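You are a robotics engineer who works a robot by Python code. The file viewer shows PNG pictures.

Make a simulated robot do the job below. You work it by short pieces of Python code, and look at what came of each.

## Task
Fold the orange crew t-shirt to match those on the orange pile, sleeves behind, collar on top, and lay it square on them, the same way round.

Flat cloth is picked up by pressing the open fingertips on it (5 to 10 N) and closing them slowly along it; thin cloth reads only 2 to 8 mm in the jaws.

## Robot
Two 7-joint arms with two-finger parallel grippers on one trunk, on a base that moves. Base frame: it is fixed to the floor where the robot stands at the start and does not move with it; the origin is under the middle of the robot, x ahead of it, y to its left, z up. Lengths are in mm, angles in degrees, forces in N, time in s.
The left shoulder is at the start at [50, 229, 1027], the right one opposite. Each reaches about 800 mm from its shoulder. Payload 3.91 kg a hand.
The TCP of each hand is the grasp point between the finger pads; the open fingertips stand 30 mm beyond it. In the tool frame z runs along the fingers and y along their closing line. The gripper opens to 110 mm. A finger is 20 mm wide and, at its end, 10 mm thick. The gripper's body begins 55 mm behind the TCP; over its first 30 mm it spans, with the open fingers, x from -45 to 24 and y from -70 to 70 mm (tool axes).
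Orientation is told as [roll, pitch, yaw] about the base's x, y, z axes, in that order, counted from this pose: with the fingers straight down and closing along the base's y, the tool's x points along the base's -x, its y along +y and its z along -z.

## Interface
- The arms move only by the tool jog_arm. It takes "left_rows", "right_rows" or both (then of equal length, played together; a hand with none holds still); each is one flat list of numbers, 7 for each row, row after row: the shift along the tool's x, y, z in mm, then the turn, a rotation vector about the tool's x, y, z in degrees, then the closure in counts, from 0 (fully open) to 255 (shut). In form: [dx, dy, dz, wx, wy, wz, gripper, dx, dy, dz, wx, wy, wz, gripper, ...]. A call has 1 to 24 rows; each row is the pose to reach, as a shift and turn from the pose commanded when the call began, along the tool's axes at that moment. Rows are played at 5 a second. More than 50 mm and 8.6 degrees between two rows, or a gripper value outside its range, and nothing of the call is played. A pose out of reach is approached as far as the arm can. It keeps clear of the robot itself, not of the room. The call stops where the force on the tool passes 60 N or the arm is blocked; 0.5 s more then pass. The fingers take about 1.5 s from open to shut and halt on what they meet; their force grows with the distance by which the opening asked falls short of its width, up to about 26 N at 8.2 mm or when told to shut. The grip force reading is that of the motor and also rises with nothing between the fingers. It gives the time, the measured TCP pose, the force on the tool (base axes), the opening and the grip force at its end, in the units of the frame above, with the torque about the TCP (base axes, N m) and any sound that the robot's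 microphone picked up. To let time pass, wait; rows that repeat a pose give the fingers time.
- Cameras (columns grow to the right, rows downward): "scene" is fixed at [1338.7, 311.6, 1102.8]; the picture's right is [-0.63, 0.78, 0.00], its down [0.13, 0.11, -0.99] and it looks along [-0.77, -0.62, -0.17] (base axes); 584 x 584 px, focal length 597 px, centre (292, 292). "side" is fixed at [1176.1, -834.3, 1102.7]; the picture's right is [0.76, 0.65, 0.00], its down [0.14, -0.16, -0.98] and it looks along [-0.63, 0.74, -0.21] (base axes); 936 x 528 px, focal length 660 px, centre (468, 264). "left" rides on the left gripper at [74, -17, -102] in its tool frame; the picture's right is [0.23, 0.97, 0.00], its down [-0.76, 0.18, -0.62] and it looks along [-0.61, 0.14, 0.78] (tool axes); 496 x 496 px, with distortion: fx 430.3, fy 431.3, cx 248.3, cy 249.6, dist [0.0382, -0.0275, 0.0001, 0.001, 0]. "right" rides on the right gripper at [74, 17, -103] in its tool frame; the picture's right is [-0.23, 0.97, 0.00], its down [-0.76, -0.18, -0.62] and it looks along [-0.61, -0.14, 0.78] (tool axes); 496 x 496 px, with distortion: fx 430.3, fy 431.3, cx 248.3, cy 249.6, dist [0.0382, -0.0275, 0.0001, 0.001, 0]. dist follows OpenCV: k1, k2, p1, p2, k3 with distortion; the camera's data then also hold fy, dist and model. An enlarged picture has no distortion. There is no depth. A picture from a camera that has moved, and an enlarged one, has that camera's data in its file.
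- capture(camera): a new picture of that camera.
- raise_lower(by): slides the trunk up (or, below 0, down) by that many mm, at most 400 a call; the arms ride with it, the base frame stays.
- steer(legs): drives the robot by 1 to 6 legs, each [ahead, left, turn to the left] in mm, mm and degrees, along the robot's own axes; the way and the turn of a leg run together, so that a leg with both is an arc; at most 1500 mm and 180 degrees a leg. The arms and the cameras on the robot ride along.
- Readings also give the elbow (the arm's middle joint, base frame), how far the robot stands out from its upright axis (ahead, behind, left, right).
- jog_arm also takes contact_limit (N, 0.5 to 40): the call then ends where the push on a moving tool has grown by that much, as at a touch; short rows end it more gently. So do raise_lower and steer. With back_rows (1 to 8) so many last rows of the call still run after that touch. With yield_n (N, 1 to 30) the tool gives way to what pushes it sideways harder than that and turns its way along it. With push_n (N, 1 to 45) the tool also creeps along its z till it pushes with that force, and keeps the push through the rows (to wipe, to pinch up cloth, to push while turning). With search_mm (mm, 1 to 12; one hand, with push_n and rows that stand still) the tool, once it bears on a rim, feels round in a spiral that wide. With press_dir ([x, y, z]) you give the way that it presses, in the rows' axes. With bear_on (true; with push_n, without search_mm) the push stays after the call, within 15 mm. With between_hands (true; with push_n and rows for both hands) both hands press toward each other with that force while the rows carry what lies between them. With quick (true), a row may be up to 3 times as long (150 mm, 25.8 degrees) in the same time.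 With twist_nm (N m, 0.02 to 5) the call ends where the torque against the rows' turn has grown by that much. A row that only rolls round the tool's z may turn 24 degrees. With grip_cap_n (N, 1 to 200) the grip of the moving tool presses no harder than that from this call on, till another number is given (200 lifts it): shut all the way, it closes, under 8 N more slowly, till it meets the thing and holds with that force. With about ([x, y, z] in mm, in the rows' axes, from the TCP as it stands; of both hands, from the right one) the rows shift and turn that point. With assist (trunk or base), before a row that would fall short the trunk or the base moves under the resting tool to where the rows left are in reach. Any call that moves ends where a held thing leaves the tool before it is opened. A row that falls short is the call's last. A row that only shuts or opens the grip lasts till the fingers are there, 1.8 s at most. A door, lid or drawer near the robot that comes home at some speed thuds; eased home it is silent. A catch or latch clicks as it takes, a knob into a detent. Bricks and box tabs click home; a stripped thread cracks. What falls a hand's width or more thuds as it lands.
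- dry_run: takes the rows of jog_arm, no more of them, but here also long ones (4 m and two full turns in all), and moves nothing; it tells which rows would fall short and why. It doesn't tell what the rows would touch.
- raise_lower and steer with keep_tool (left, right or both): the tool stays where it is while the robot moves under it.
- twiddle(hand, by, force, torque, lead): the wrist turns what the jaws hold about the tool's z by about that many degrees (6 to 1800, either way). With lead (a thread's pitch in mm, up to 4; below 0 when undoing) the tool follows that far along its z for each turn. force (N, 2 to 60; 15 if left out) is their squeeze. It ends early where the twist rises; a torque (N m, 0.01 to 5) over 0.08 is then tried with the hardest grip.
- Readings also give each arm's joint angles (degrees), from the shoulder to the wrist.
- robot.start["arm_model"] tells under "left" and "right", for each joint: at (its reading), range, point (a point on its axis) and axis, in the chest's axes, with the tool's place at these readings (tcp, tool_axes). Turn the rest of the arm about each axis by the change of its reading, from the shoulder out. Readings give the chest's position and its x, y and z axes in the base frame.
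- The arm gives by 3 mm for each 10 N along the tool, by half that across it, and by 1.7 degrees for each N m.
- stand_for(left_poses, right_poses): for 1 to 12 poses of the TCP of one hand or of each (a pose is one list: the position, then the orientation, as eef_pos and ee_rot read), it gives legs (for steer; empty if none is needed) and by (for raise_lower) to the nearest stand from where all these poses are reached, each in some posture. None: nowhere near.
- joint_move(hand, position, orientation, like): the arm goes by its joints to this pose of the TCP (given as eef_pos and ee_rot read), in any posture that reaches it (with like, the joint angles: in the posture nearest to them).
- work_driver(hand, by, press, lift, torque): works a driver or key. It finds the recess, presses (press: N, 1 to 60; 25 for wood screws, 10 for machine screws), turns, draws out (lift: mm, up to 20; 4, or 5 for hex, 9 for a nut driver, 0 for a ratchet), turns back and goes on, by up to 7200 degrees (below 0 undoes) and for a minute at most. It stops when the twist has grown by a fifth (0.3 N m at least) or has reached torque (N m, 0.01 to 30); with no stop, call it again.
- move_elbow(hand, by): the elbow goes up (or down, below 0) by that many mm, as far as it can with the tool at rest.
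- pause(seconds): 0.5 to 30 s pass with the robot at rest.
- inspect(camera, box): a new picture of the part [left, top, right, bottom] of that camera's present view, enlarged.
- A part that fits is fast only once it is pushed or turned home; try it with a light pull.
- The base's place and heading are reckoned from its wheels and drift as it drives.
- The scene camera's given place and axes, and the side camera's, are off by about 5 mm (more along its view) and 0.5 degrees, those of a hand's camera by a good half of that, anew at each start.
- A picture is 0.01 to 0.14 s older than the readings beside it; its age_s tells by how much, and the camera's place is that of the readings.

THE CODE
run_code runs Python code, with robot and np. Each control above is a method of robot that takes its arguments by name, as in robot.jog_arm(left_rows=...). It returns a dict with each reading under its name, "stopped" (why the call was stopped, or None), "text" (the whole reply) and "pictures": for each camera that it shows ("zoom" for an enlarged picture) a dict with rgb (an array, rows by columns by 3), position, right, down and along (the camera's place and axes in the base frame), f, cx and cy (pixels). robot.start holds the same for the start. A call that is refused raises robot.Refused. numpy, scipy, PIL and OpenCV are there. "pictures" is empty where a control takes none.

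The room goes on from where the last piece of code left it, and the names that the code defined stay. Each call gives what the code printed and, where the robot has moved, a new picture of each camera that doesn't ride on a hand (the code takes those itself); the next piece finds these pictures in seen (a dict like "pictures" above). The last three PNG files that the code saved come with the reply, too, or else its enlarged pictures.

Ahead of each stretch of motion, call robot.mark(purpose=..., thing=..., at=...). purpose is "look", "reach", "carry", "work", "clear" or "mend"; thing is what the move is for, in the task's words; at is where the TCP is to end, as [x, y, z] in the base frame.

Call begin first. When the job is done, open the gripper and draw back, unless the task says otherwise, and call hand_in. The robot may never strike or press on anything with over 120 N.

Request:
begin()

```text
The code runs in /workdir/runs/start0.
time_s: 0.0
left_eef_pos: [480.5, 39.0, 1033.5]
left_ee_rot: [0.1, -0.1, 0.0]
left_force: [0.0, 0.0, 0.0]
left_ft_torque: [0.0, 0.0, 0.0]
left_gripper_width: 110.2
left_grasp_force: 0.1
left_joint angles: [119.0, 14.4, -96.9, 74.4, -63.2, 98.1, -119.8]
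left_elbow: [317.9, 287.2, 1173.0]
right_eef_pos: [359.8, -320.3, 1120.1]
right_ee_rot: [0.0, 0.3, 0.2]
right_force: [0.0, 0.0, 0.0]
right_ft_torque: [0.0, 0.0, 0.0]
right_gripper_width: 110.2
right_grasp_force: 0.0
right_joint angles: [-8.9, 132.2, 34.6, 98.1, -44.5, 101.4, -150.8]
right_elbow: [100.0, -450.9, 1238.0]
trunk travel left (down, up): [-247.0, 256.0]
robot x, y, heading: [4.8, 3.2, 0.1]
stands out: [530.0, 300.0, 350.0, 520.0]
chest position: [-0.1, 0.0, 1026.7]
chest axes: [[1.0, 0.0, 0.0], [0.0, 1.0, 0.0], [0.0, 0.0, 1.0]]
at 0 s; pictures: scene, side
```

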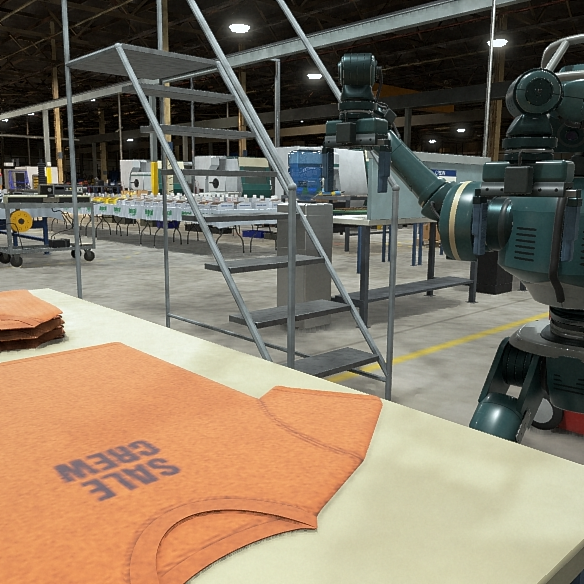

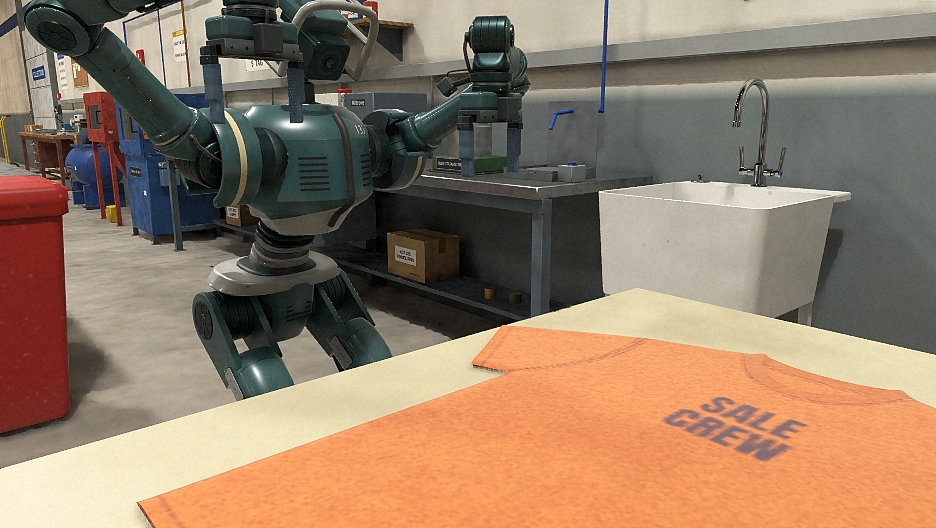

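```python
from PIL import Image
import json
print(robot.start.keys())
print(robot.start['arm_model'])
for c in ['left','right']:
    r=robot.capture(camera=c)
    p=r['pictures'][c]
    print({k:v for k,v in p.items() if k!='rgb'})
    Image.fromarray(p['rgb']).resize((992,992)).save(c+'.png')
for c in ['scene','side']:
    print({k:v for k,v in robot.start['pictures'][c].items() if k!='rgb'})
```

```text
dict_keys(['stopped', 'text', 'time_s', 'left_eef_pos', 'left_ee_rot', 'left_force', 'left_ft_torque', 'left_gripper_width', 'left_grasp_force', 'left_joint angles', 'left_elbow', 'right_eef_pos', 'right_ee_rot', 'right_force', 'right_ft_torque', 'right_gripper_width', 'right_grasp_force', 'right_joint angles', 'right_elbow', 'trunk travel left (down, up)', 'robot x, y, heading', 'stands out', 'chest position', 'chest axes', 'pictures', 'arm_model'])
{'left': {'at': [119.01, 14.36, -96.9, 74.43, -63.17, 98.12, -119.75], 'range': [[-66.0, 170.0], [-23.0, 147.0], [-147.0, 147.0], [2.0, 144.0], [-164.0, 164.0], [-115.0, 115.0], [-172.0, 172.0]], 'point': [[50.0, 164.6, 0.0], [50.0, 229.0, 0.0], [128.8, 252.1, 43.7], [318.1, 286.7, 145.9], [380.1, 214.1, 168.4], [480.2, 38.6, 196.9], [480.3, 38.8, 141.9]], 'axis': [[0.0, -1.0, 0.0], [-0.485, 0.0, 0.8745], [-0.8472, -0.2481, -0.4699], [0.4555, 0.1164, -0.8826], [-0.4909, 0.8599, -0.1399], [0.8683, 0.4961, 0.0022], [-0.0012, -0.0023, 1.0]], 'slides': [False, False, False, False, False, False, False], 'tcp': [480.5, 39.1, 6.9], 'tool_axes': [[-1.0, 0.0002, -0.0012], [0.0002, 1.0, 0.0023], [0.0012, 0.0023, -1.0]]}, 'right': {'at': [-8.86, 132.2, 34.61, 98.05, -44.54, 101.38, -150.77], 'range': [[-66.0, 170.0], [-23.0, 147.0], [-147.0, 147.0], [2.0, 144.0], [-164.0, 164.0], [-115.0, 115.0], [-172.0, 172.0]], 'point': [[50.0, -164.6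, 0.0], [50.0, -229.0, 0.0], [59.6, -297.9, 61.7], [99.6, -451.0, 211.5], [186.2, -418.4, 244.0], [360.6, -320.1, 283.5], [360.3, -320.1, 228.5]], 'axis': [[0.0, -1.0, 0.0], [-0.9881, 0.0, 0.154], [0.1034, -0.7407, 0.6638], [-0.4673, 0.5529, 0.6898], [0.8549, 0.4816, 0.1932], [-0.4912, 0.871, 0.0023], [-0.0048, -0.0001, -1.0]], 'slides': [False, False, False, False, False, False, False], 'tcp': [359.7, -320.1, 93.5], 'tool_axes': [[-1.0, -0.0034, 0.0048], [-0.0034, 1.0, 0.0], [-0.0048, -0.0001, -1.0]]}}
{'position': array([ 406.7,   21.6, 1134.6]), 'right': array([-0.2263,  0.9741,  0.0017]), 'down': array([0.7606, 0.1756, 0.625 ]), 'along': array([ 0.6085,  0.1428, -0.7806]), 'f': 430.3, 'cx': 248.3, 'cy': 249.6, 'fy': 431.3, 'dist': array([ 0.0382, -0.0275,  0.0001,  0.001 ,  0.    ]), 'model': 'radial', 'age_s': 0.036}
{'position': array([ 286.4, -304.1, 1221.8]), 'right': array([ 2.245e-01,  9.745e-01, -9.000e-04]), 'down': array([ 0.7646, -0.1756,  0.6201]), 'along': array([ 0.6042, -0.14  , -0.7845]), 'f': 430.3, 'cx': 248.3, 'cy': 249.6, 'fy': 431.3, 'dist': array([ 0.0382, -0.0275,  0.0001,  0.001 ,  0.    ]), 'model': 'radial', 'age_s': 0.042}
{'position': array([1338.7,  311.6, 1102.8]), 'right': array([-0.6305,  0.7762,  0.    ]), 'down': array([ 0.1297,  0.1054, -0.9859]), 'along': array([-0.7652, -0.6217, -0.1671]), 'f': 596.7, 'cx': 292.0, 'cy': 292.0, 'age_s': 0.048}
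{'position': array([1176.1, -834.3, 1102.7]), 'right': array([0.7627, 0.6468, 0.    ]), 'down': array([ 0.1387, -0.1635, -0.9767]), 'along': array([-0.6318,  0.7449, -0.2144]), 'f': 659.7, 'cx': 468.0, 'cy': 264.0, 'age_s': 0.022}
at 0 s; pictures: left.png, right.png
```

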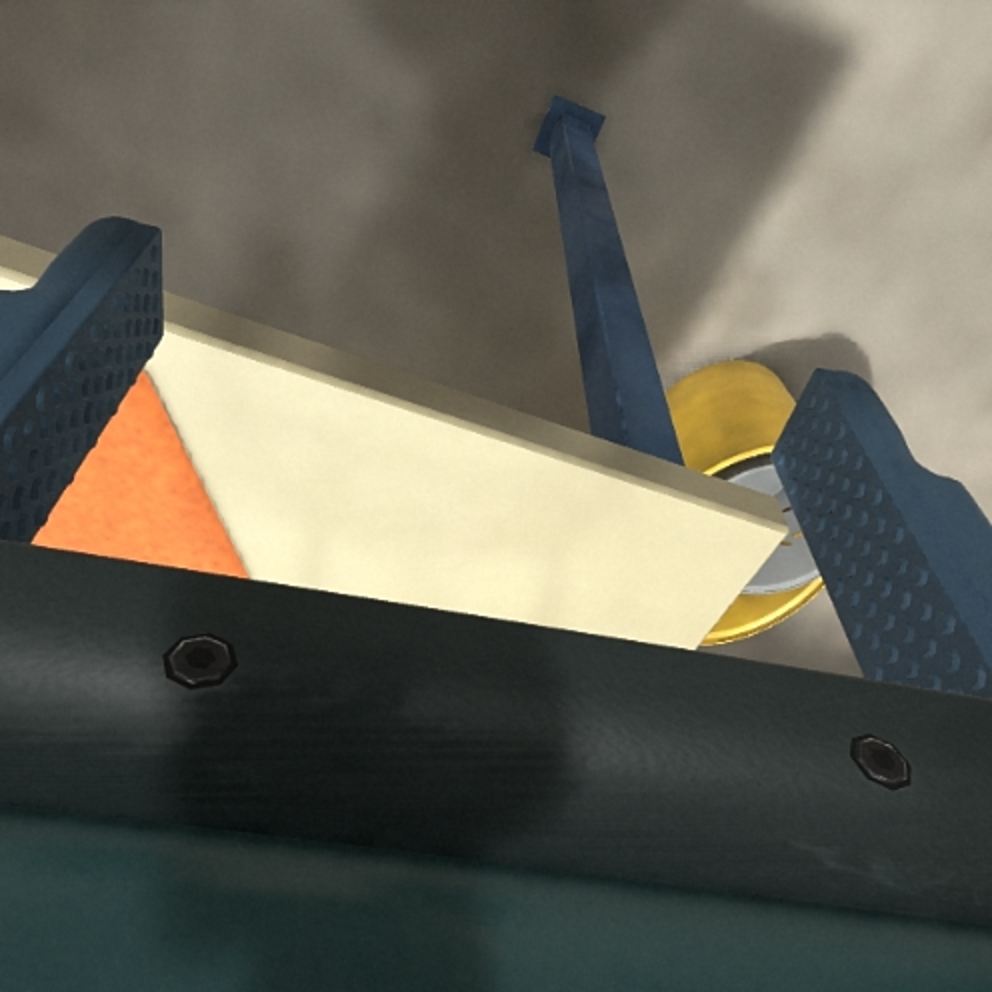

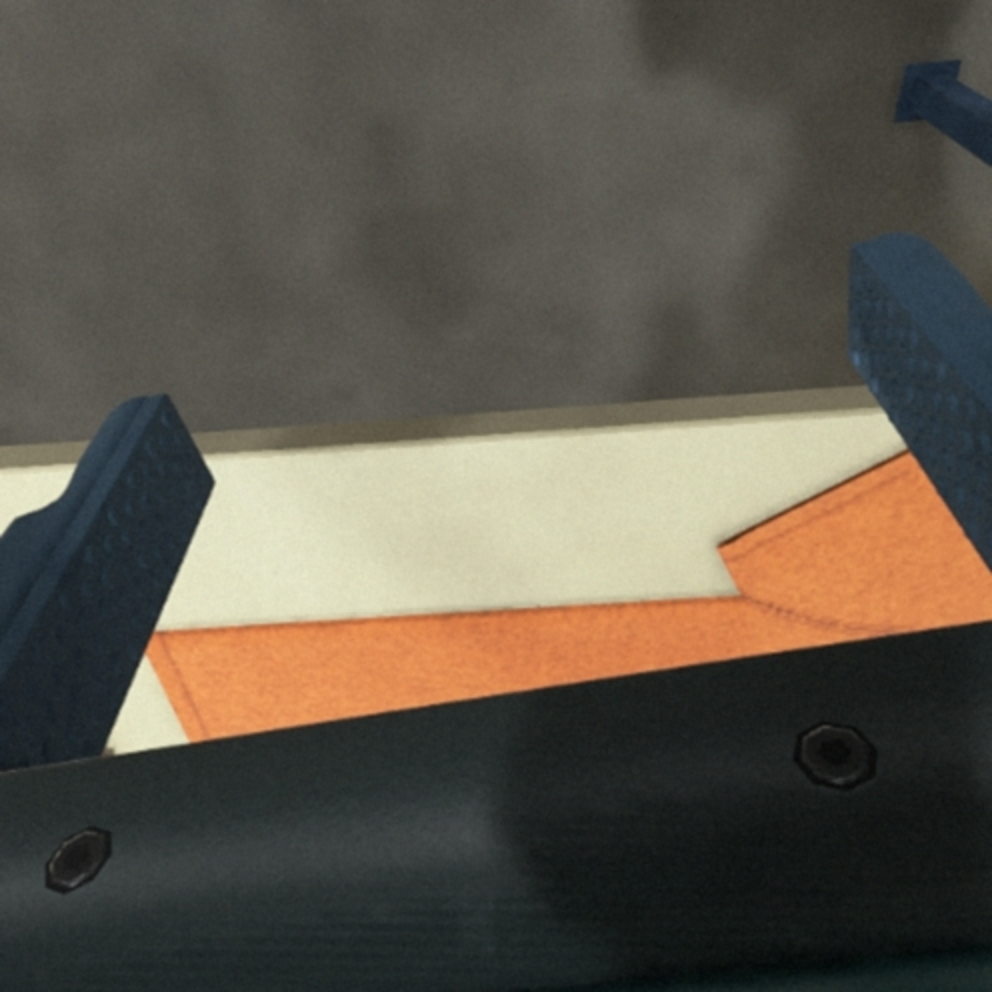

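```python
import cv2
S=robot.start['pictures']
def ray(p,u,v):
    if 'dist' in p and p.get('dist') is not None and np.any(np.array(p['dist'])!=0):
        K=np.array([[p['f'],0,p['cx']],[0,p.get('fy',p['f']),p['cy']],[0,0,1]])
        x,y=cv2.undistortPoints(np.array([[[u,v]]],float),K,np.array(p['dist'],float))[0,0]
    else:
        x,y=(u-p['cx'])/p['f'],(v-p['cy'])/p.get('fy',p['f'])
    d=np.array(p['along'])+x*np.array(p['right'])+y*np.array(p['down'])
    return np.array(p['position'],float),d/np.linalg.norm(d)
def onz(p,u,v,z):
    o,d=ray(p,u,v); return o+d*(z-o[2])/d[2]
def tri(*obs):
    A=np.zeros((3,3));b=np.zeros(3);R=[]
    for p,u,v in obs:
        o,d=ray(p,u,v);M=np.eye(3)-np.outer(d,d);A+=M;b+=M@o;R.append((o,M))
    X=np.linalg.solve(A,b)
    return X.round(1),[round(float(np.linalg.norm(M@(X-o))),1) for o,M in R]
def proj(p,X):
    X=np.asarray(X,float);D=X-np.array(p['position'])
    z=D@np.array(p['along']);x=D@np.array(p['right'])/z;y=D@np.array(p['down'])/z
    if p.get('dist') is not None:
        k1,k2,p1,p2,k3=p['dist'];r2=x*x+y*y;s=1+k1*r2+k2*r2**2+k3*r2**3
        x,y=x*s+2*p1*x*y+p2*(r2+2*x*x),y*s+p1*(r2+2*y*y)+2*p2*x*y
        z=np.where(r2>1.0,-1,z)
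    return np.stack([p['cx']+p['f']*x,p['cy']+p.get('fy',p['f'])*y,z],-1)
sc,sd=S['scene'],S['side']
print('hem near',tri((sc,120,342),(sd,138,503)))
print('sleeve low',tri((sc,276,386),(sd,472,362)))
print('sleeve top',tri((sc,382,398),(sd,502,325)))
print('armpit',tri((sc,259,399),(sd,506,373)))
print('collar near',tri((sc,317,516),(sd,765,354)))
r=robot.inspect(camera='scene',box=[0,270,120,390]);Image.fromarray(r['pictures']['zoom']['rgb']).save('z1.png')
```

```text
hem near (array([ 682.5, -649. ,  814.1]), [2.3, 2.3])
sleeve low (array([ 686.4, -249.6,  813.2]), [0.6, 0.6])
sleeve top (array([ 621.8, -104.2,  810.5]), [0.7, 0.7])
armpit (array([ 732.8, -241.8,  808. ]), [0.1, 0.1])
collar near (array([946.6,  19. , 813.7]), [4.5, 4.5])
at 0 s; pictures: z1.png
```

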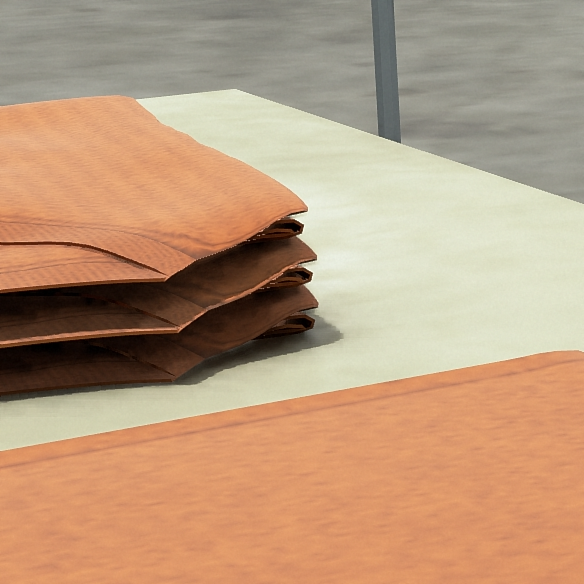

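```python
def ortho(p,z,x0=500,x1=1500,y0=-1400,y1=400,s=1.5):
    # top view, +x up, +y left
    xs=np.arange(x1,x0,-s);ys=np.arange(y1,y0,-s)
    X,Y=np.meshgrid(xs,ys,indexing='ij')
    q=proj(p,np.stack([X,Y,np.full_like(X,z)],-1))
    im=cv2.remap(p['rgb'],q[...,0].astype('f4'),q[...,1].astype('f4'),cv2.INTER_LINEAR)
    im[q[...,2]<=0]=0
    return im
def grid(im,x0=500,x1=1500,y0=-1400,y1=400,s=1.5,step=100):
    im=im.copy()
    ov=im.copy()
    for x in range(int(np.ceil(x0/step)*step),int(x1)+1,step):
        r=int(round((x1-x)/s));cv2.line(ov,(0,r),(im.shape[1],r),(0,0,255),1)
    for y in range(int(np.ceil(y0/step)*step),int(y1)+1,step):
        c=int(round((y1-y)/s));cv2.line(ov,(c,0),(c,im.shape[0]),(0,0,255),1)
    im=cv2.addWeighted(im,.7,ov,.3,0)
    for x in range(int(np.ceil(x0/step)*step),int(x1)+1,step):
        r=int(round((x1-x)/s));cv2.putText(im,str(x),(2,r-2),0,.4,(0,255,255),1)
    for y in range(int(np.ceil(y0/step)*step),int(y1)+1,step):
        c=int(round((y1-y)/s));cv2.putText(im,str(y),(c+2,12),0,.4,(0,255,255),1)
    return im
Image.fromarray(grid(ortho(sc,810))).save('a.png')
Image.fromarray(grid(ortho(sd,810))).save('b.png')
```

```text
at 0 s; pictures: a.png, b.png
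```

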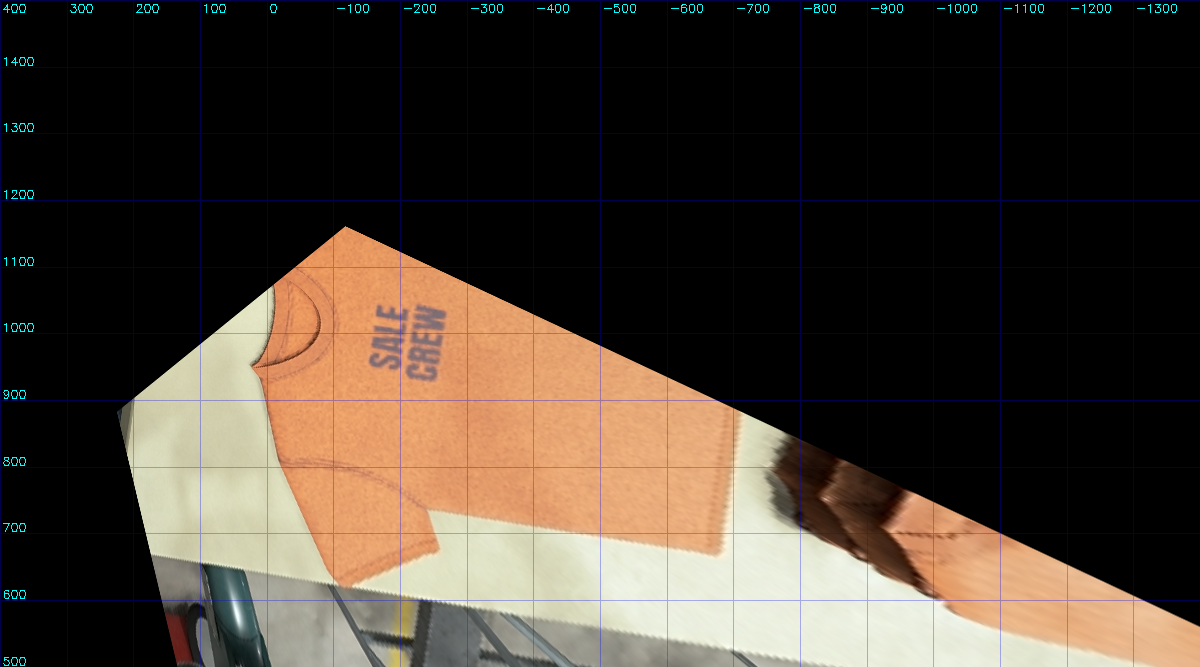

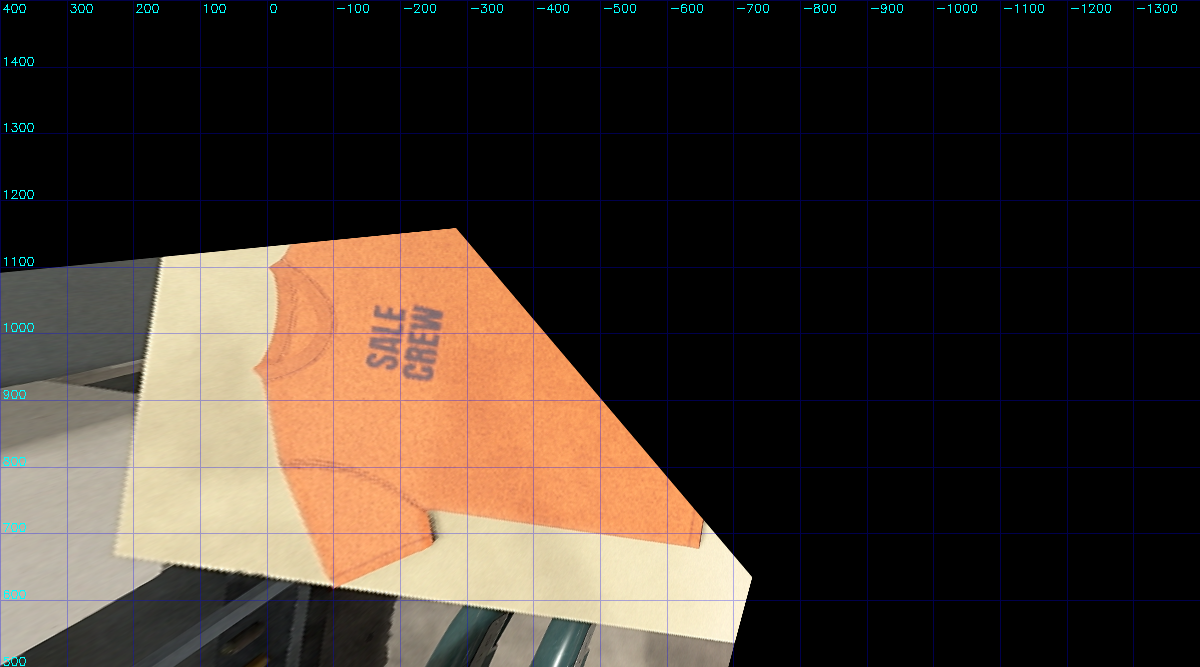

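```python
def zoom(cam,box,name):
    r=robot.inspect(camera=cam,box=box);p=r['pictures']['zoom'];Image.fromarray(p['rgb']).save(name);return p
zoom('scene',[140,420,340,584],'z1.png');zoom('side',[440,300,600,390],'z2.png');zoom('side',[100,448,240,528],'z3.png')
```

```text
at 0 s; pictures: z1.png, z2.png, z3.png
```

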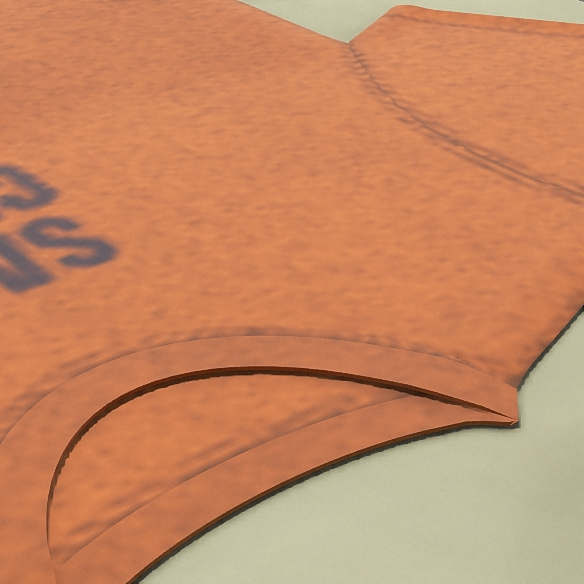

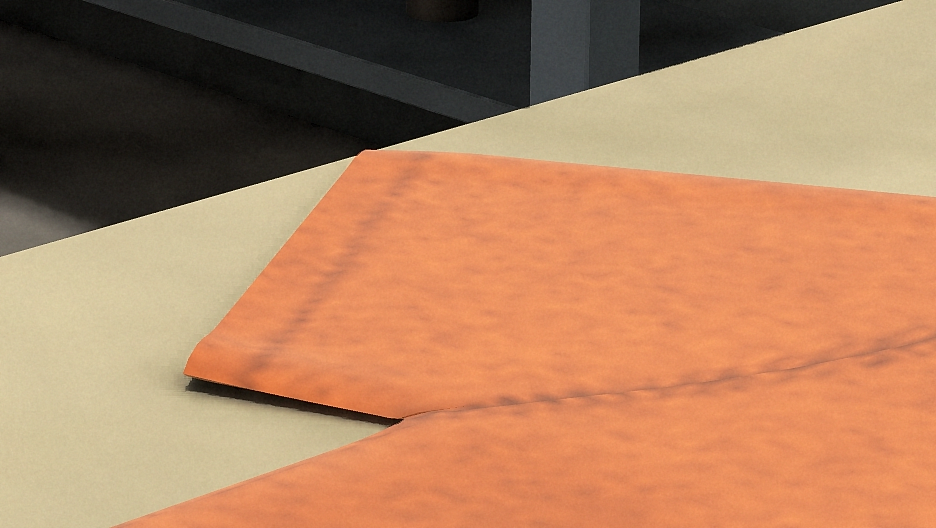

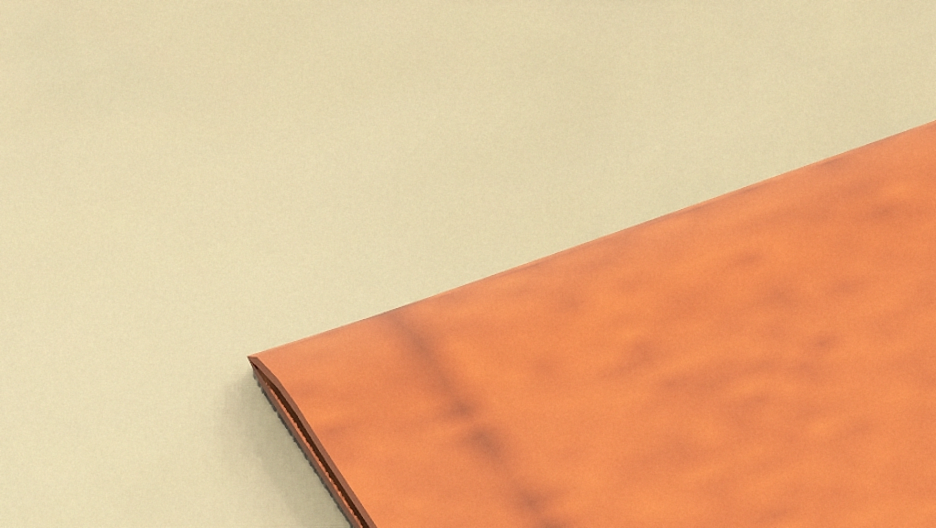

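```python
np.set_printoptions(suppress=True,precision=1,linewidth=150)
print('table corner left-near',onz(sd,637,288,808),'left edge',onz(sd,935,355,808),onz(sc,545,583,808))
print('near edge',onz(sd,0,467,808),onz(sc,583,465,808),onz(sc,48,289,808))
print('right edge',onz(sc,28,291,808))
print('red bin floor',onz(sd,68,415,0),onz(sd,0,435,0))
print('ladder feet',onz(sc,388,400,0),onz(sc,168,328,0),onz(sc,291,380,0))
print('sink leg',onz(sd,805,330,0))
pl=robot.capture(camera='left')['pictures']['left'];pr=robot.capture(camera='right')['pictures']['right']
print('table leg foot',onz(pl,285,63,0),onz(pr,463,45,0),'corner',onz(pl,393,265,808),'bucket',onz(pl,365,185,0))
print('edge R',onz(pr,0,232,808),onz(pr,440,204,808),'edge L',onz(pl,85,166,808))
print('hem',onz(pr,75,317,810),'sleeve',onz(pr,359,273,810),'armpit',onz(pr,371,298,810))
zoom('side',[150,60,470,410],'z1.png');zoom('scene',[384,160,584,460],'z2.png')
print(robot.dry_run(right_rows=[0,0,0,0,0,0,0])['text'])
```

```text
table corner left-near [667.5 232.4 808. ] left edge [1114.7  161.9  808. ] [897.7 201.9 808. ]
near edge [ 529.3 -699.4  808. ] [665.  173.2 808. ] [  415.  -1396.8   808. ]
right edge [  471.9 -1408.4   808. ]
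red bin floor [-1499.1   -40.4     0. ] [-1505.2  -259.6     0. ]
ladder feet [-1352.2 -1213.1     0. ] [-1709.8 -3468.4     0. ] [-1290.4 -1832.1     0. ]
sink leg [ 369.5 2907.     0. ]
table leg foot [690.4 183.5   0. ] [691.4 175.3   0. ] corner [648.  226.3 808. ] bucket [970.4 514.8   0. ]
edge R [ 513.8 -657.4  808. ] [ 589.8 -153.6  808. ] edge L [604.9 -72.2 808. ]
hem [ 665.4 -638.1  810. ] sleeve [ 671.8 -249.1  810. ] armpit [ 720.1 -236.7  810. ]
every row is in reach
at 0 s; pictures: scene, side, z1.png, z2.png
```

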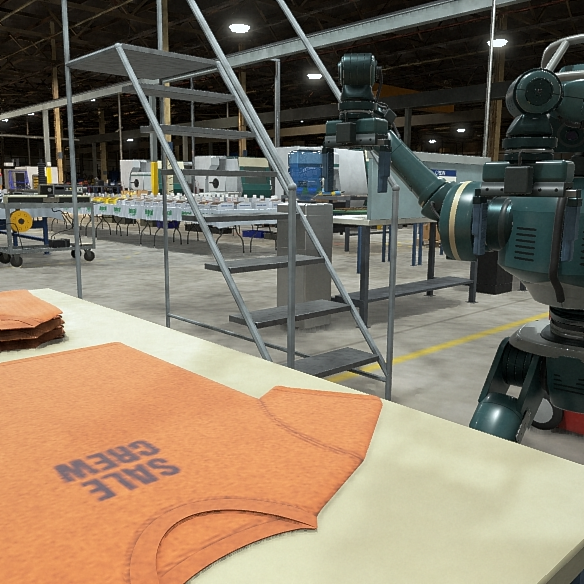

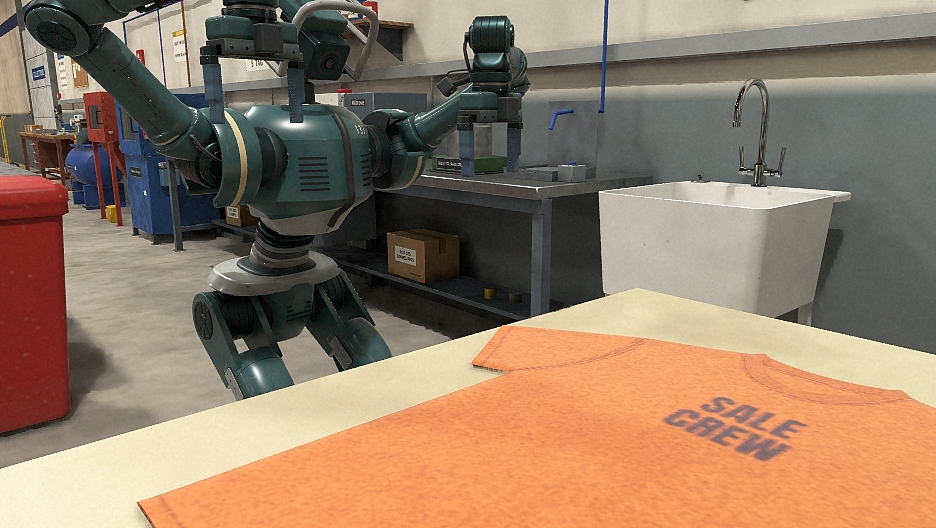

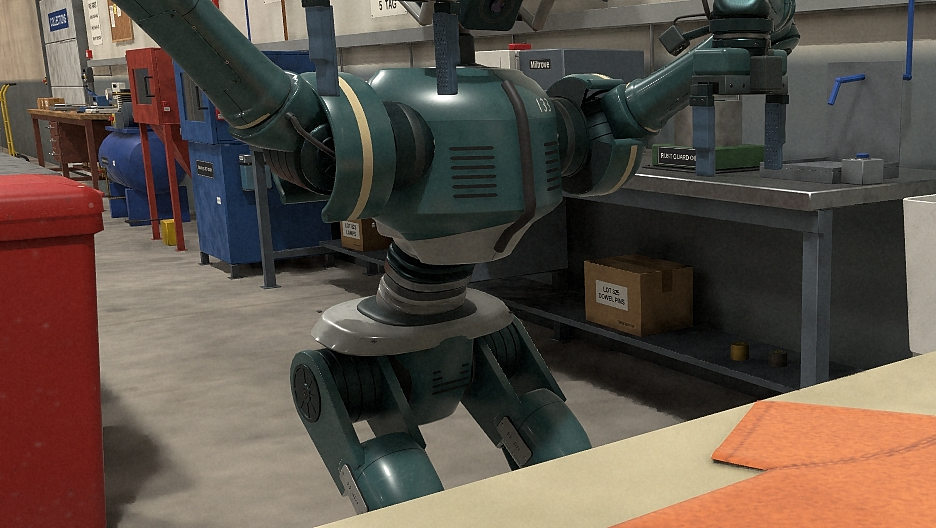

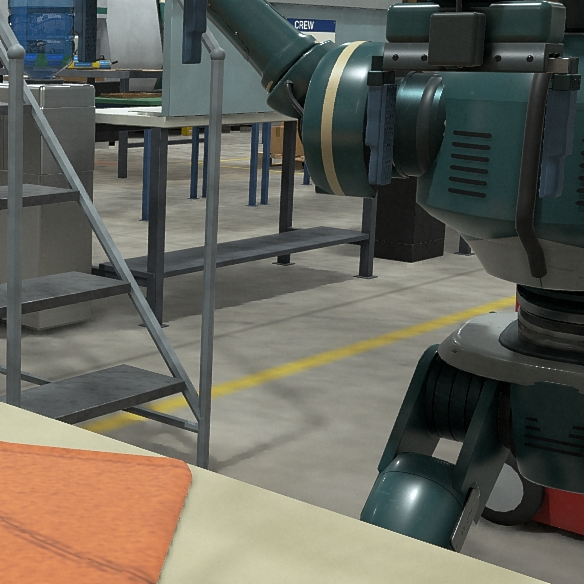

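```python
from scipy.spatial.transform import Rotation as Rot, Slerp
z1=zoom('side',[150,60,470,410],'z1.png');z2=zoom('scene',[384,160,584,460],'z2.png')
print('stripe bend',tri((z1,530,212),(z2,524,228)))
print('stripe end',tri((z1,500,250),(z2,538,275)))
# silhouettes against plane y=0
def ony(p,u,v,y):
    o,d=ray(p,u,v); return o+d*(y-o[1])/d[1]
print('chest',ony(z1,530,212,0),ony(z1,525,130,0),'skirt',ony(z1,470,338,0),ony(z1,505,322,60),'knee R',ony(z1,437,490,-110),'knee L',ony(z1,590,440,110))
A=np.radians(-8.6);U=np.array([np.cos(A),np.sin(A),0]);V=np.array([-np.sin(A),np.cos(A),0]);O=np.array([660,230,0.]);ZT=808
RT=np.stack([U,V,[0,0,1]],1)
def T2B(u,v,z): return O+u*U+v*V+np.array([0,0,z])
def B2T(P): return RT.T@(np.asarray(P,float)-O)
R0=np.diag([-1.,1,-1])
def rpy2R(r): return Rot.from_euler('xyz',r,degrees=True).as_matrix()@R0
def R2rpy(R): return Rot.from_matrix(R@R0).as_euler('xyz',degrees=True)
def orthoT(p,z,u0=-100,u1=900,v0=-1700,v1=100,s=1.5):
    us=np.arange(u1,u0,-s);vs=np.arange(v1,v0,-s)
    X,Y=np.meshgrid(us,vs,indexing='ij')
    P=O+X[...,None]*U+Y[...,None]*V+np.array([0,0,z])
    q=proj(p,P)
    im=cv2.remap(p['rgb'],q[...,0].astype('f4'),q[...,1].astype('f4'),cv2.INTER_CUBIC)
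    im[q[...,2]<=0]=0
    return im
def top(p,z,name=None,u0=-100,u1=900,v0=-1700,v1=100,s=1.5,step=100):
    im=grid(orthoT(p,z,u0,u1,v0,v1,s),u0,u1,v0,v1,s,step)
    if name: Image.fromarray(im).save(name)
    return im
for n,P in dict(armpit=(732.8,-241.8,808),hem=(682.5,-649,814),sl_low=(686,-249.6,813),sl_top=(622,-104,810),collar=(946.6,19,813),collar2=(1098,-3,813),shoulder=(808,-20,812)).items(): print(n,B2T(P))
print('pile corner',B2T(onz(sc,63,338,812)),B2T(onz(sc,35,348,810)))
```

```text
stripe bend (array([175.6,  -5.2, 946.2]), [2.0, 2.0])
stripe end (array([111.4,  -6. , 890.6]), [1.6, 1.6])
chest [169.    0.  947.2] [ 165.3    0.  1051.9] skirt [ 26.1   0.  755.4] [ 30.5  60.  768.8] knee R [  86.4 -110.   575.2] knee L [152.3 110.  600.9]
armpit [ 142.5 -455.6  808. ]
hem [ 153.7 -865.8  814. ]
sl_low [  97.4 -470.3  813. ]
sl_top [  12.4 -335.9  810. ]
collar [ 314.9 -165.8  813. ]
collar2 [ 467.9 -164.9  813. ]
shoulder [ 183.7 -225.1  812. ]
pile corner [ 214.9 -987.7  812. ] [ 281.5 -954.   810. ]
at 0 s; pictures: z1.png, z2.png
```

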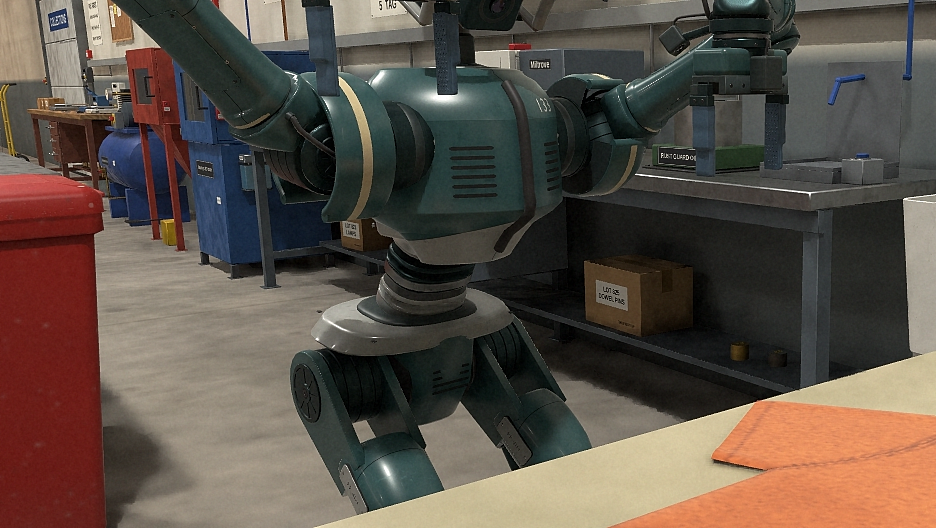

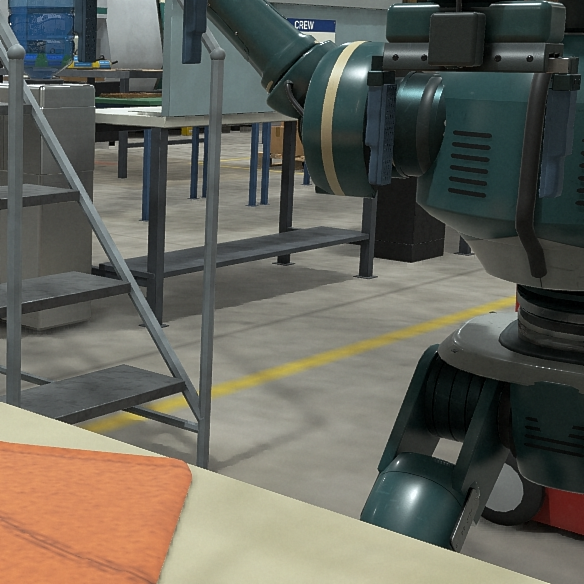

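```python
last=robot.start
def show(r):
    global last; last=r
    print('t',r['time_s'],'stopped',r['stopped'],'base',r.get('robot x, y, heading'),'chest',r.get('chest position'))
    for h in ['left','right']:
        print(h,'T',B2T(r[h+'_eef_pos']),'rot',r[h+'_ee_rot'],'F',r[h+'_force'],'w',r[h+'_gripper_width'],'g',r[h+'_grasp_force'],'q',r[h+'_joint angles'])
def leg_to(u,v,head=-8.6):
    x,y,h=last['robot x, y, heading'];P=T2B(u,v,0);d=P[:2]-np.array([x,y]);a=np.radians(h)
    return [float(d[0]*np.cos(a)+d[1]*np.sin(a)),float(-d[0]*np.sin(a)+d[1]*np.cos(a)),float(head-h)]
L=leg_to(-210,-520);print(L)
# a leg with a turn is an arc: take the chord correction
th=np.radians(L[2]);k=(th/2)/np.sin(th/2);c,s=np.cos(-th/2),np.sin(-th/2)
L2=[k*(c*L[0]-s*L[1]),k*(s*L[0]+c*L[1]),L[2]];print(L2)
robot.mark(purpose='reach',thing='orange crew t-shirt',at=[float(x) for x in T2B(270,-485,1033)])
r=robot.steer(legs=[L2]);show(r);print(r['text'])
print(B2T([*r['robot x, y, heading'][:2],0]))
```

```text
[369.3554997885943, -256.59593347000225, -8.7]
[np.float64(388.12678764302194), np.float64(-228.06058438035143), -8.7]
t 2.9 stopped None base [360.6, -250.8, -8.7] chest [363.5, -254.5, 1026.5]
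left T [ 259.9 -484.8 1033.4] rot [0.1, -0.1, -8.7] F [-0.2, -0.1, -0.2] w 110.2 g 0.0 q [119.0, 14.4, -96.9, 74.4, -63.2, 98.1, -119.8]
right T [ 138.8 -843.9 1119.8] rot [0.0, 0.3, -8.5] F [0.1, -0.2, -0.3] w 110.2 g 0.0 q [-8.9, 132.2, 34.6, 98.1, -44.5, 101.4, -150.8]
time_s: 2.9
left_eef_pos: [844.5, -288.2, 1033.4]
left_ee_rot: [0.1, -0.1, -8.7]
left_force: [-0.2, -0.1, -0.2]
left_ft_torque: [0.01, -0.02, 0.0]
left_gripper_width: 110.2
left_grasp_force: 0.0
left_joint angles: [119.0, 14.4, -96.9, 74.4, -63.2, 98.1, -119.8]
left_elbow: [720.9, -19.0, 1173.2]
right_eef_pos: [671.0, -625.2, 1119.8]
right_ee_rot: [0.0, 0.3, -8.5]
right_force: [0.1, -0.2, -0.3]
right_ft_torque: [0.03, 0.02, 0.01]
right_gripper_width: 110.2
right_grasp_force: 0.0
right_joint angles: [-8.9, 132.2, 34.6, 98.1, -44.5, 101.4, -150.8]
right_elbow: [394.0, -715.1, 1238.0]
trunk travel left (down, up): [-247.0, 256.0]
robot x, y, heading: [360.6, -250.8, -8.7]
stands out: [530.0, 300.0, 350.0, 520.0]
chest position: [363.5, -254.5, 1026.5]
chest axes: [[0.9886, -0.1505, -0.0001], [0.1505, 0.9886, 0.0002], [0.0001, -0.0002, 1.0]]
[-224.1 -520.2    0. ]
at 3 s; pictures: scene, side
```

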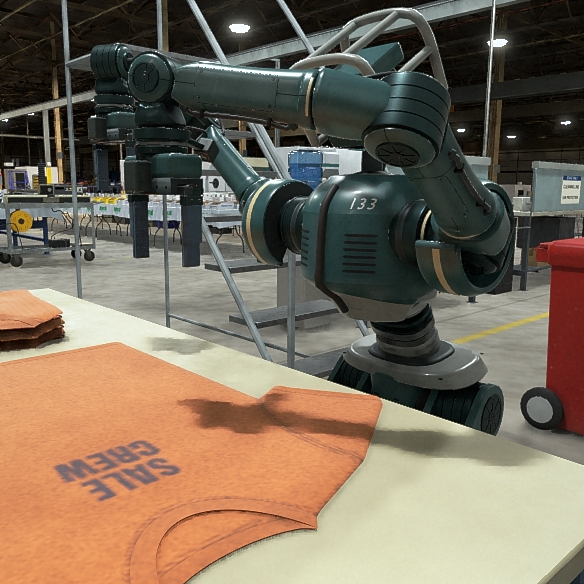

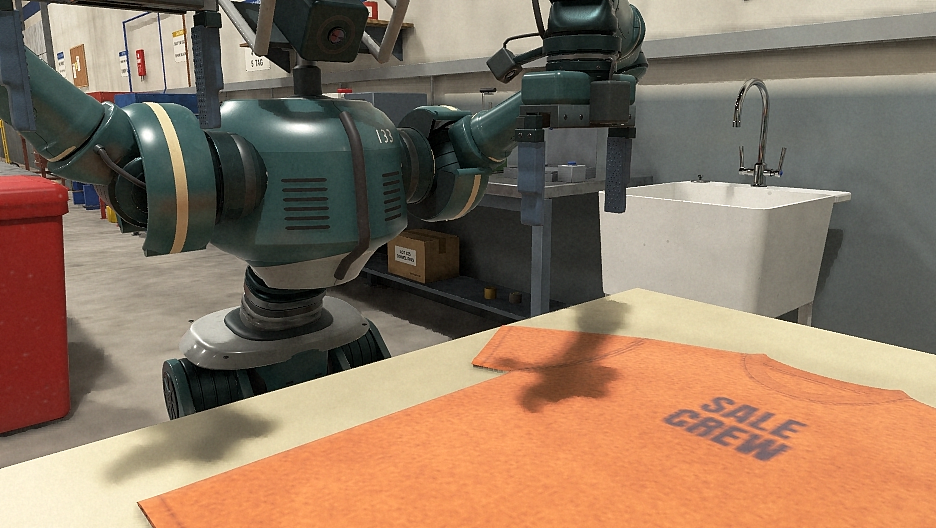

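```python
def TR(roll=0,pitch=0,yaw=0):  # orientation told in table axes
    return RT@Rot.from_euler('xyz',[roll,pitch,yaw],degrees=True).as_matrix()@R0
def cur(h): return np.array(last[h+'_eef_pos'],float),rpy2R(last[h+'_ee_rot'])
def rows_from(h,poses,start=None):
    p0,Rr=start if start is not None else cur(h);out=[]
    for p,R,g in poses:
        out+=list(Rr.T@(p-p0))+list(Rot.from_matrix(Rr.T@R).as_rotvec(degrees=True))+[g]
    return [float(x) for x in out]
def ease(n):
    t=np.arange(1,n+1)/n; return 0.5*t+0.5*(3*t*t-2*t**3)
def line(p0,Ra,g0,p1,Rb,g1,n,via=None):
    sl=Slerp([0,1],Rot.from_matrix([Ra,Rb]));out=[]
    for s in ease(n):
        p=p0+(p1-p0)*s if via is None else (1-s)**2*p0+2*s*(1-s)*via+s*s*p1
        out.append((p,sl(min(s,1)).as_matrix(),round(g0+(g1-g0)*s)))
    return out
def steps(poses,st):
    P=[st[0]]+[p[0] for p in poses];R=[st[1]]+[p[1] for p in poses]
    return max(np.linalg.norm(P[i+1]-P[i]) for i in range(len(poses))),max(np.degrees(Rot.from_matrix(R[i].T@R[i+1]).magnitude()) for i in range(len(poses)))
AM=robot.start['arm_model']
def fk(h,q):
    m=AM[h];R=np.eye(3);t=np.zeros(3);pts=[]
    for i in range(7):
        a=np.array(m['axis'][i]);a=a/np.linalg.norm(a);c=np.array(m['point'][i]);pts.append(R@c+t)
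        Ri=Rot.from_rotvec(a*np.radians(q[i]-m['at'][i])).as_matrix()
        t=R@(c-Ri@c)+t;R=R@Ri
    return R@np.array(m['tcp'])+t,R@np.array(m['tool_axes']).T,pts
for h in ['left','right']:
    p,R,pts=fk(h,last[h+'_joint angles']);C=np.array(last['chest axes']).T
    print(C@p+last['chest position'],last[h+'_eef_pos'],R2rpy(C@R))
PR=line(*cur('right'),0,T2B(170,-965,1235),TR(0,0,-33),0,7)
print(steps(PR,cur('right')))
print(robot.dry_run(right_rows=rows_from('right',PR))['text'])
```

```text
[ 844.8 -287.9 1033.4] [844.5, -288.2, 1033.4] [ 0.1 -0.1 -8.7]
[ 670.8 -624.9 1119.5] [671.0, -625.2, 1119.8] [ 0.   0.4 -8.4]
(np.float64(30.23463353607484), np.float64(5.886823934467826))
right hand would fall short: row 7 (row 7: joint 2, 6 at its end (1 is at the shoulder); short by 6.0 mm and 1.0 degrees; another posture of the arm reaches the last pose; with assist the robot looks for a place from which the rows are in reach)
at 3 s; pictures: scene, side
```

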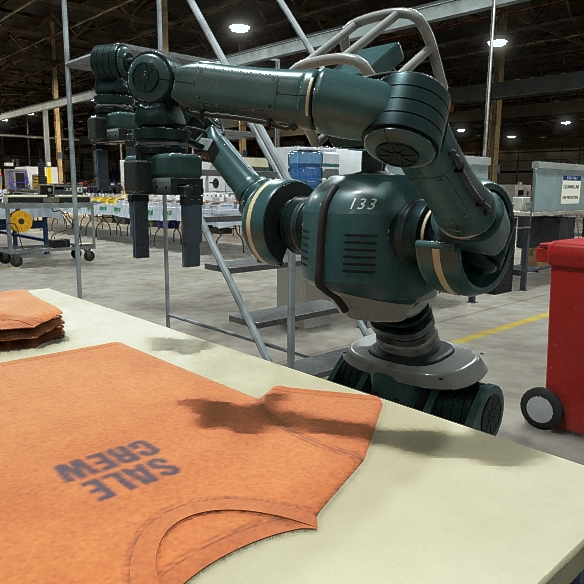

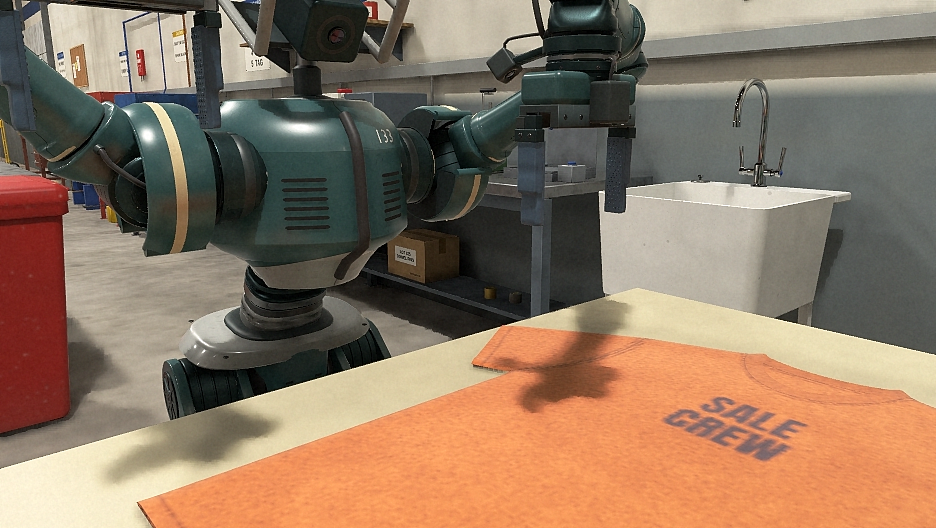

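```python
robot.mark(purpose='look',thing='orange pile',at=[float(x) for x in T2B(175,-965,1270)])
r=robot.raise_lower(by=150);show(r)
PR=line(*cur('right'),0,T2B(175,-965,1270),TR(0,0,-30),0,7)
PL=line(*cur('left'),0,T2B(250,-260,1183),TR(0,-8,0),0,7)
print(steps(PR,cur('right')),steps(PL,cur('left')))
d=robot.dry_run(right_rows=rows_from('right',PR),left_rows=rows_from('left',PL))['text'];print(d)
if 'short' not in d:
    r=robot.jog_arm(right_rows=rows_from('right',PR),left_rows=rows_from('left',PL));show(r)
def cap(h,name=None):
    p=robot.capture(camera=h)['pictures'][h]
    if name: Image.fromarray(p['rgb']).resize((992,992),Image.BICUBIC).save(name)
    return p
pr1=cap('right','r.png');pl1=cap('left','l.png')
top(pr1,865,'a.png',u0=100,u1=700,v0=-1500,v1=-800,s=.7,step=50);
```

```text
t 5.3 stopped None base [361.0, -251.1, -8.7] chest [363.8, -254.7, 1176.5]
left T [ 260.  -484.9 1182.7] rot [0.2, -0.1, -8.7] F [0.3, -0.8, 0.1] w 110.2 g 0.0 q [119.0, 14.4, -96.9, 74.5, -63.2, 98.1, -119.7]
right T [ 139.3 -844.1 1269.4] rot [0.0, 0.3, -8.5] F [0.0, -0.1, -0.1] w 110.2 g 0.0 q [-9.0, 132.1, 34.8, 98.1, -44.6, 101.4, -150.7]
(np.float64(22.426443902701262), np.float64(5.353320952578796)) (np.float64(40.030925030146435), np.float64(1.405486245285238))
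every row is in reach
t 7.4 stopped None base [361.0, -251.1, -8.7] chest [363.7, -254.6, 1177.0]
left T [ 249.9 -259.4 1182.8] rot [0.1, -8.0, -8.4] F [0.3, -0.7, -0.3] w 110.2 g 0.0 q [122.4, 51.1, -98.4, 95.4, -73.9, 99.2, -135.2]
right T [ 174.9 -965.  1270.4] rot [0.2, 0.0, -38.5] F [-0.2, 0.1, 0.1] w 110.2 g 0.0 q [-11.3, 129.9, 24.4, 79.4, -52.0, 104.2, -143.0]
at 7 s; pictures: scene, side, r.png, l.png, a.png
```

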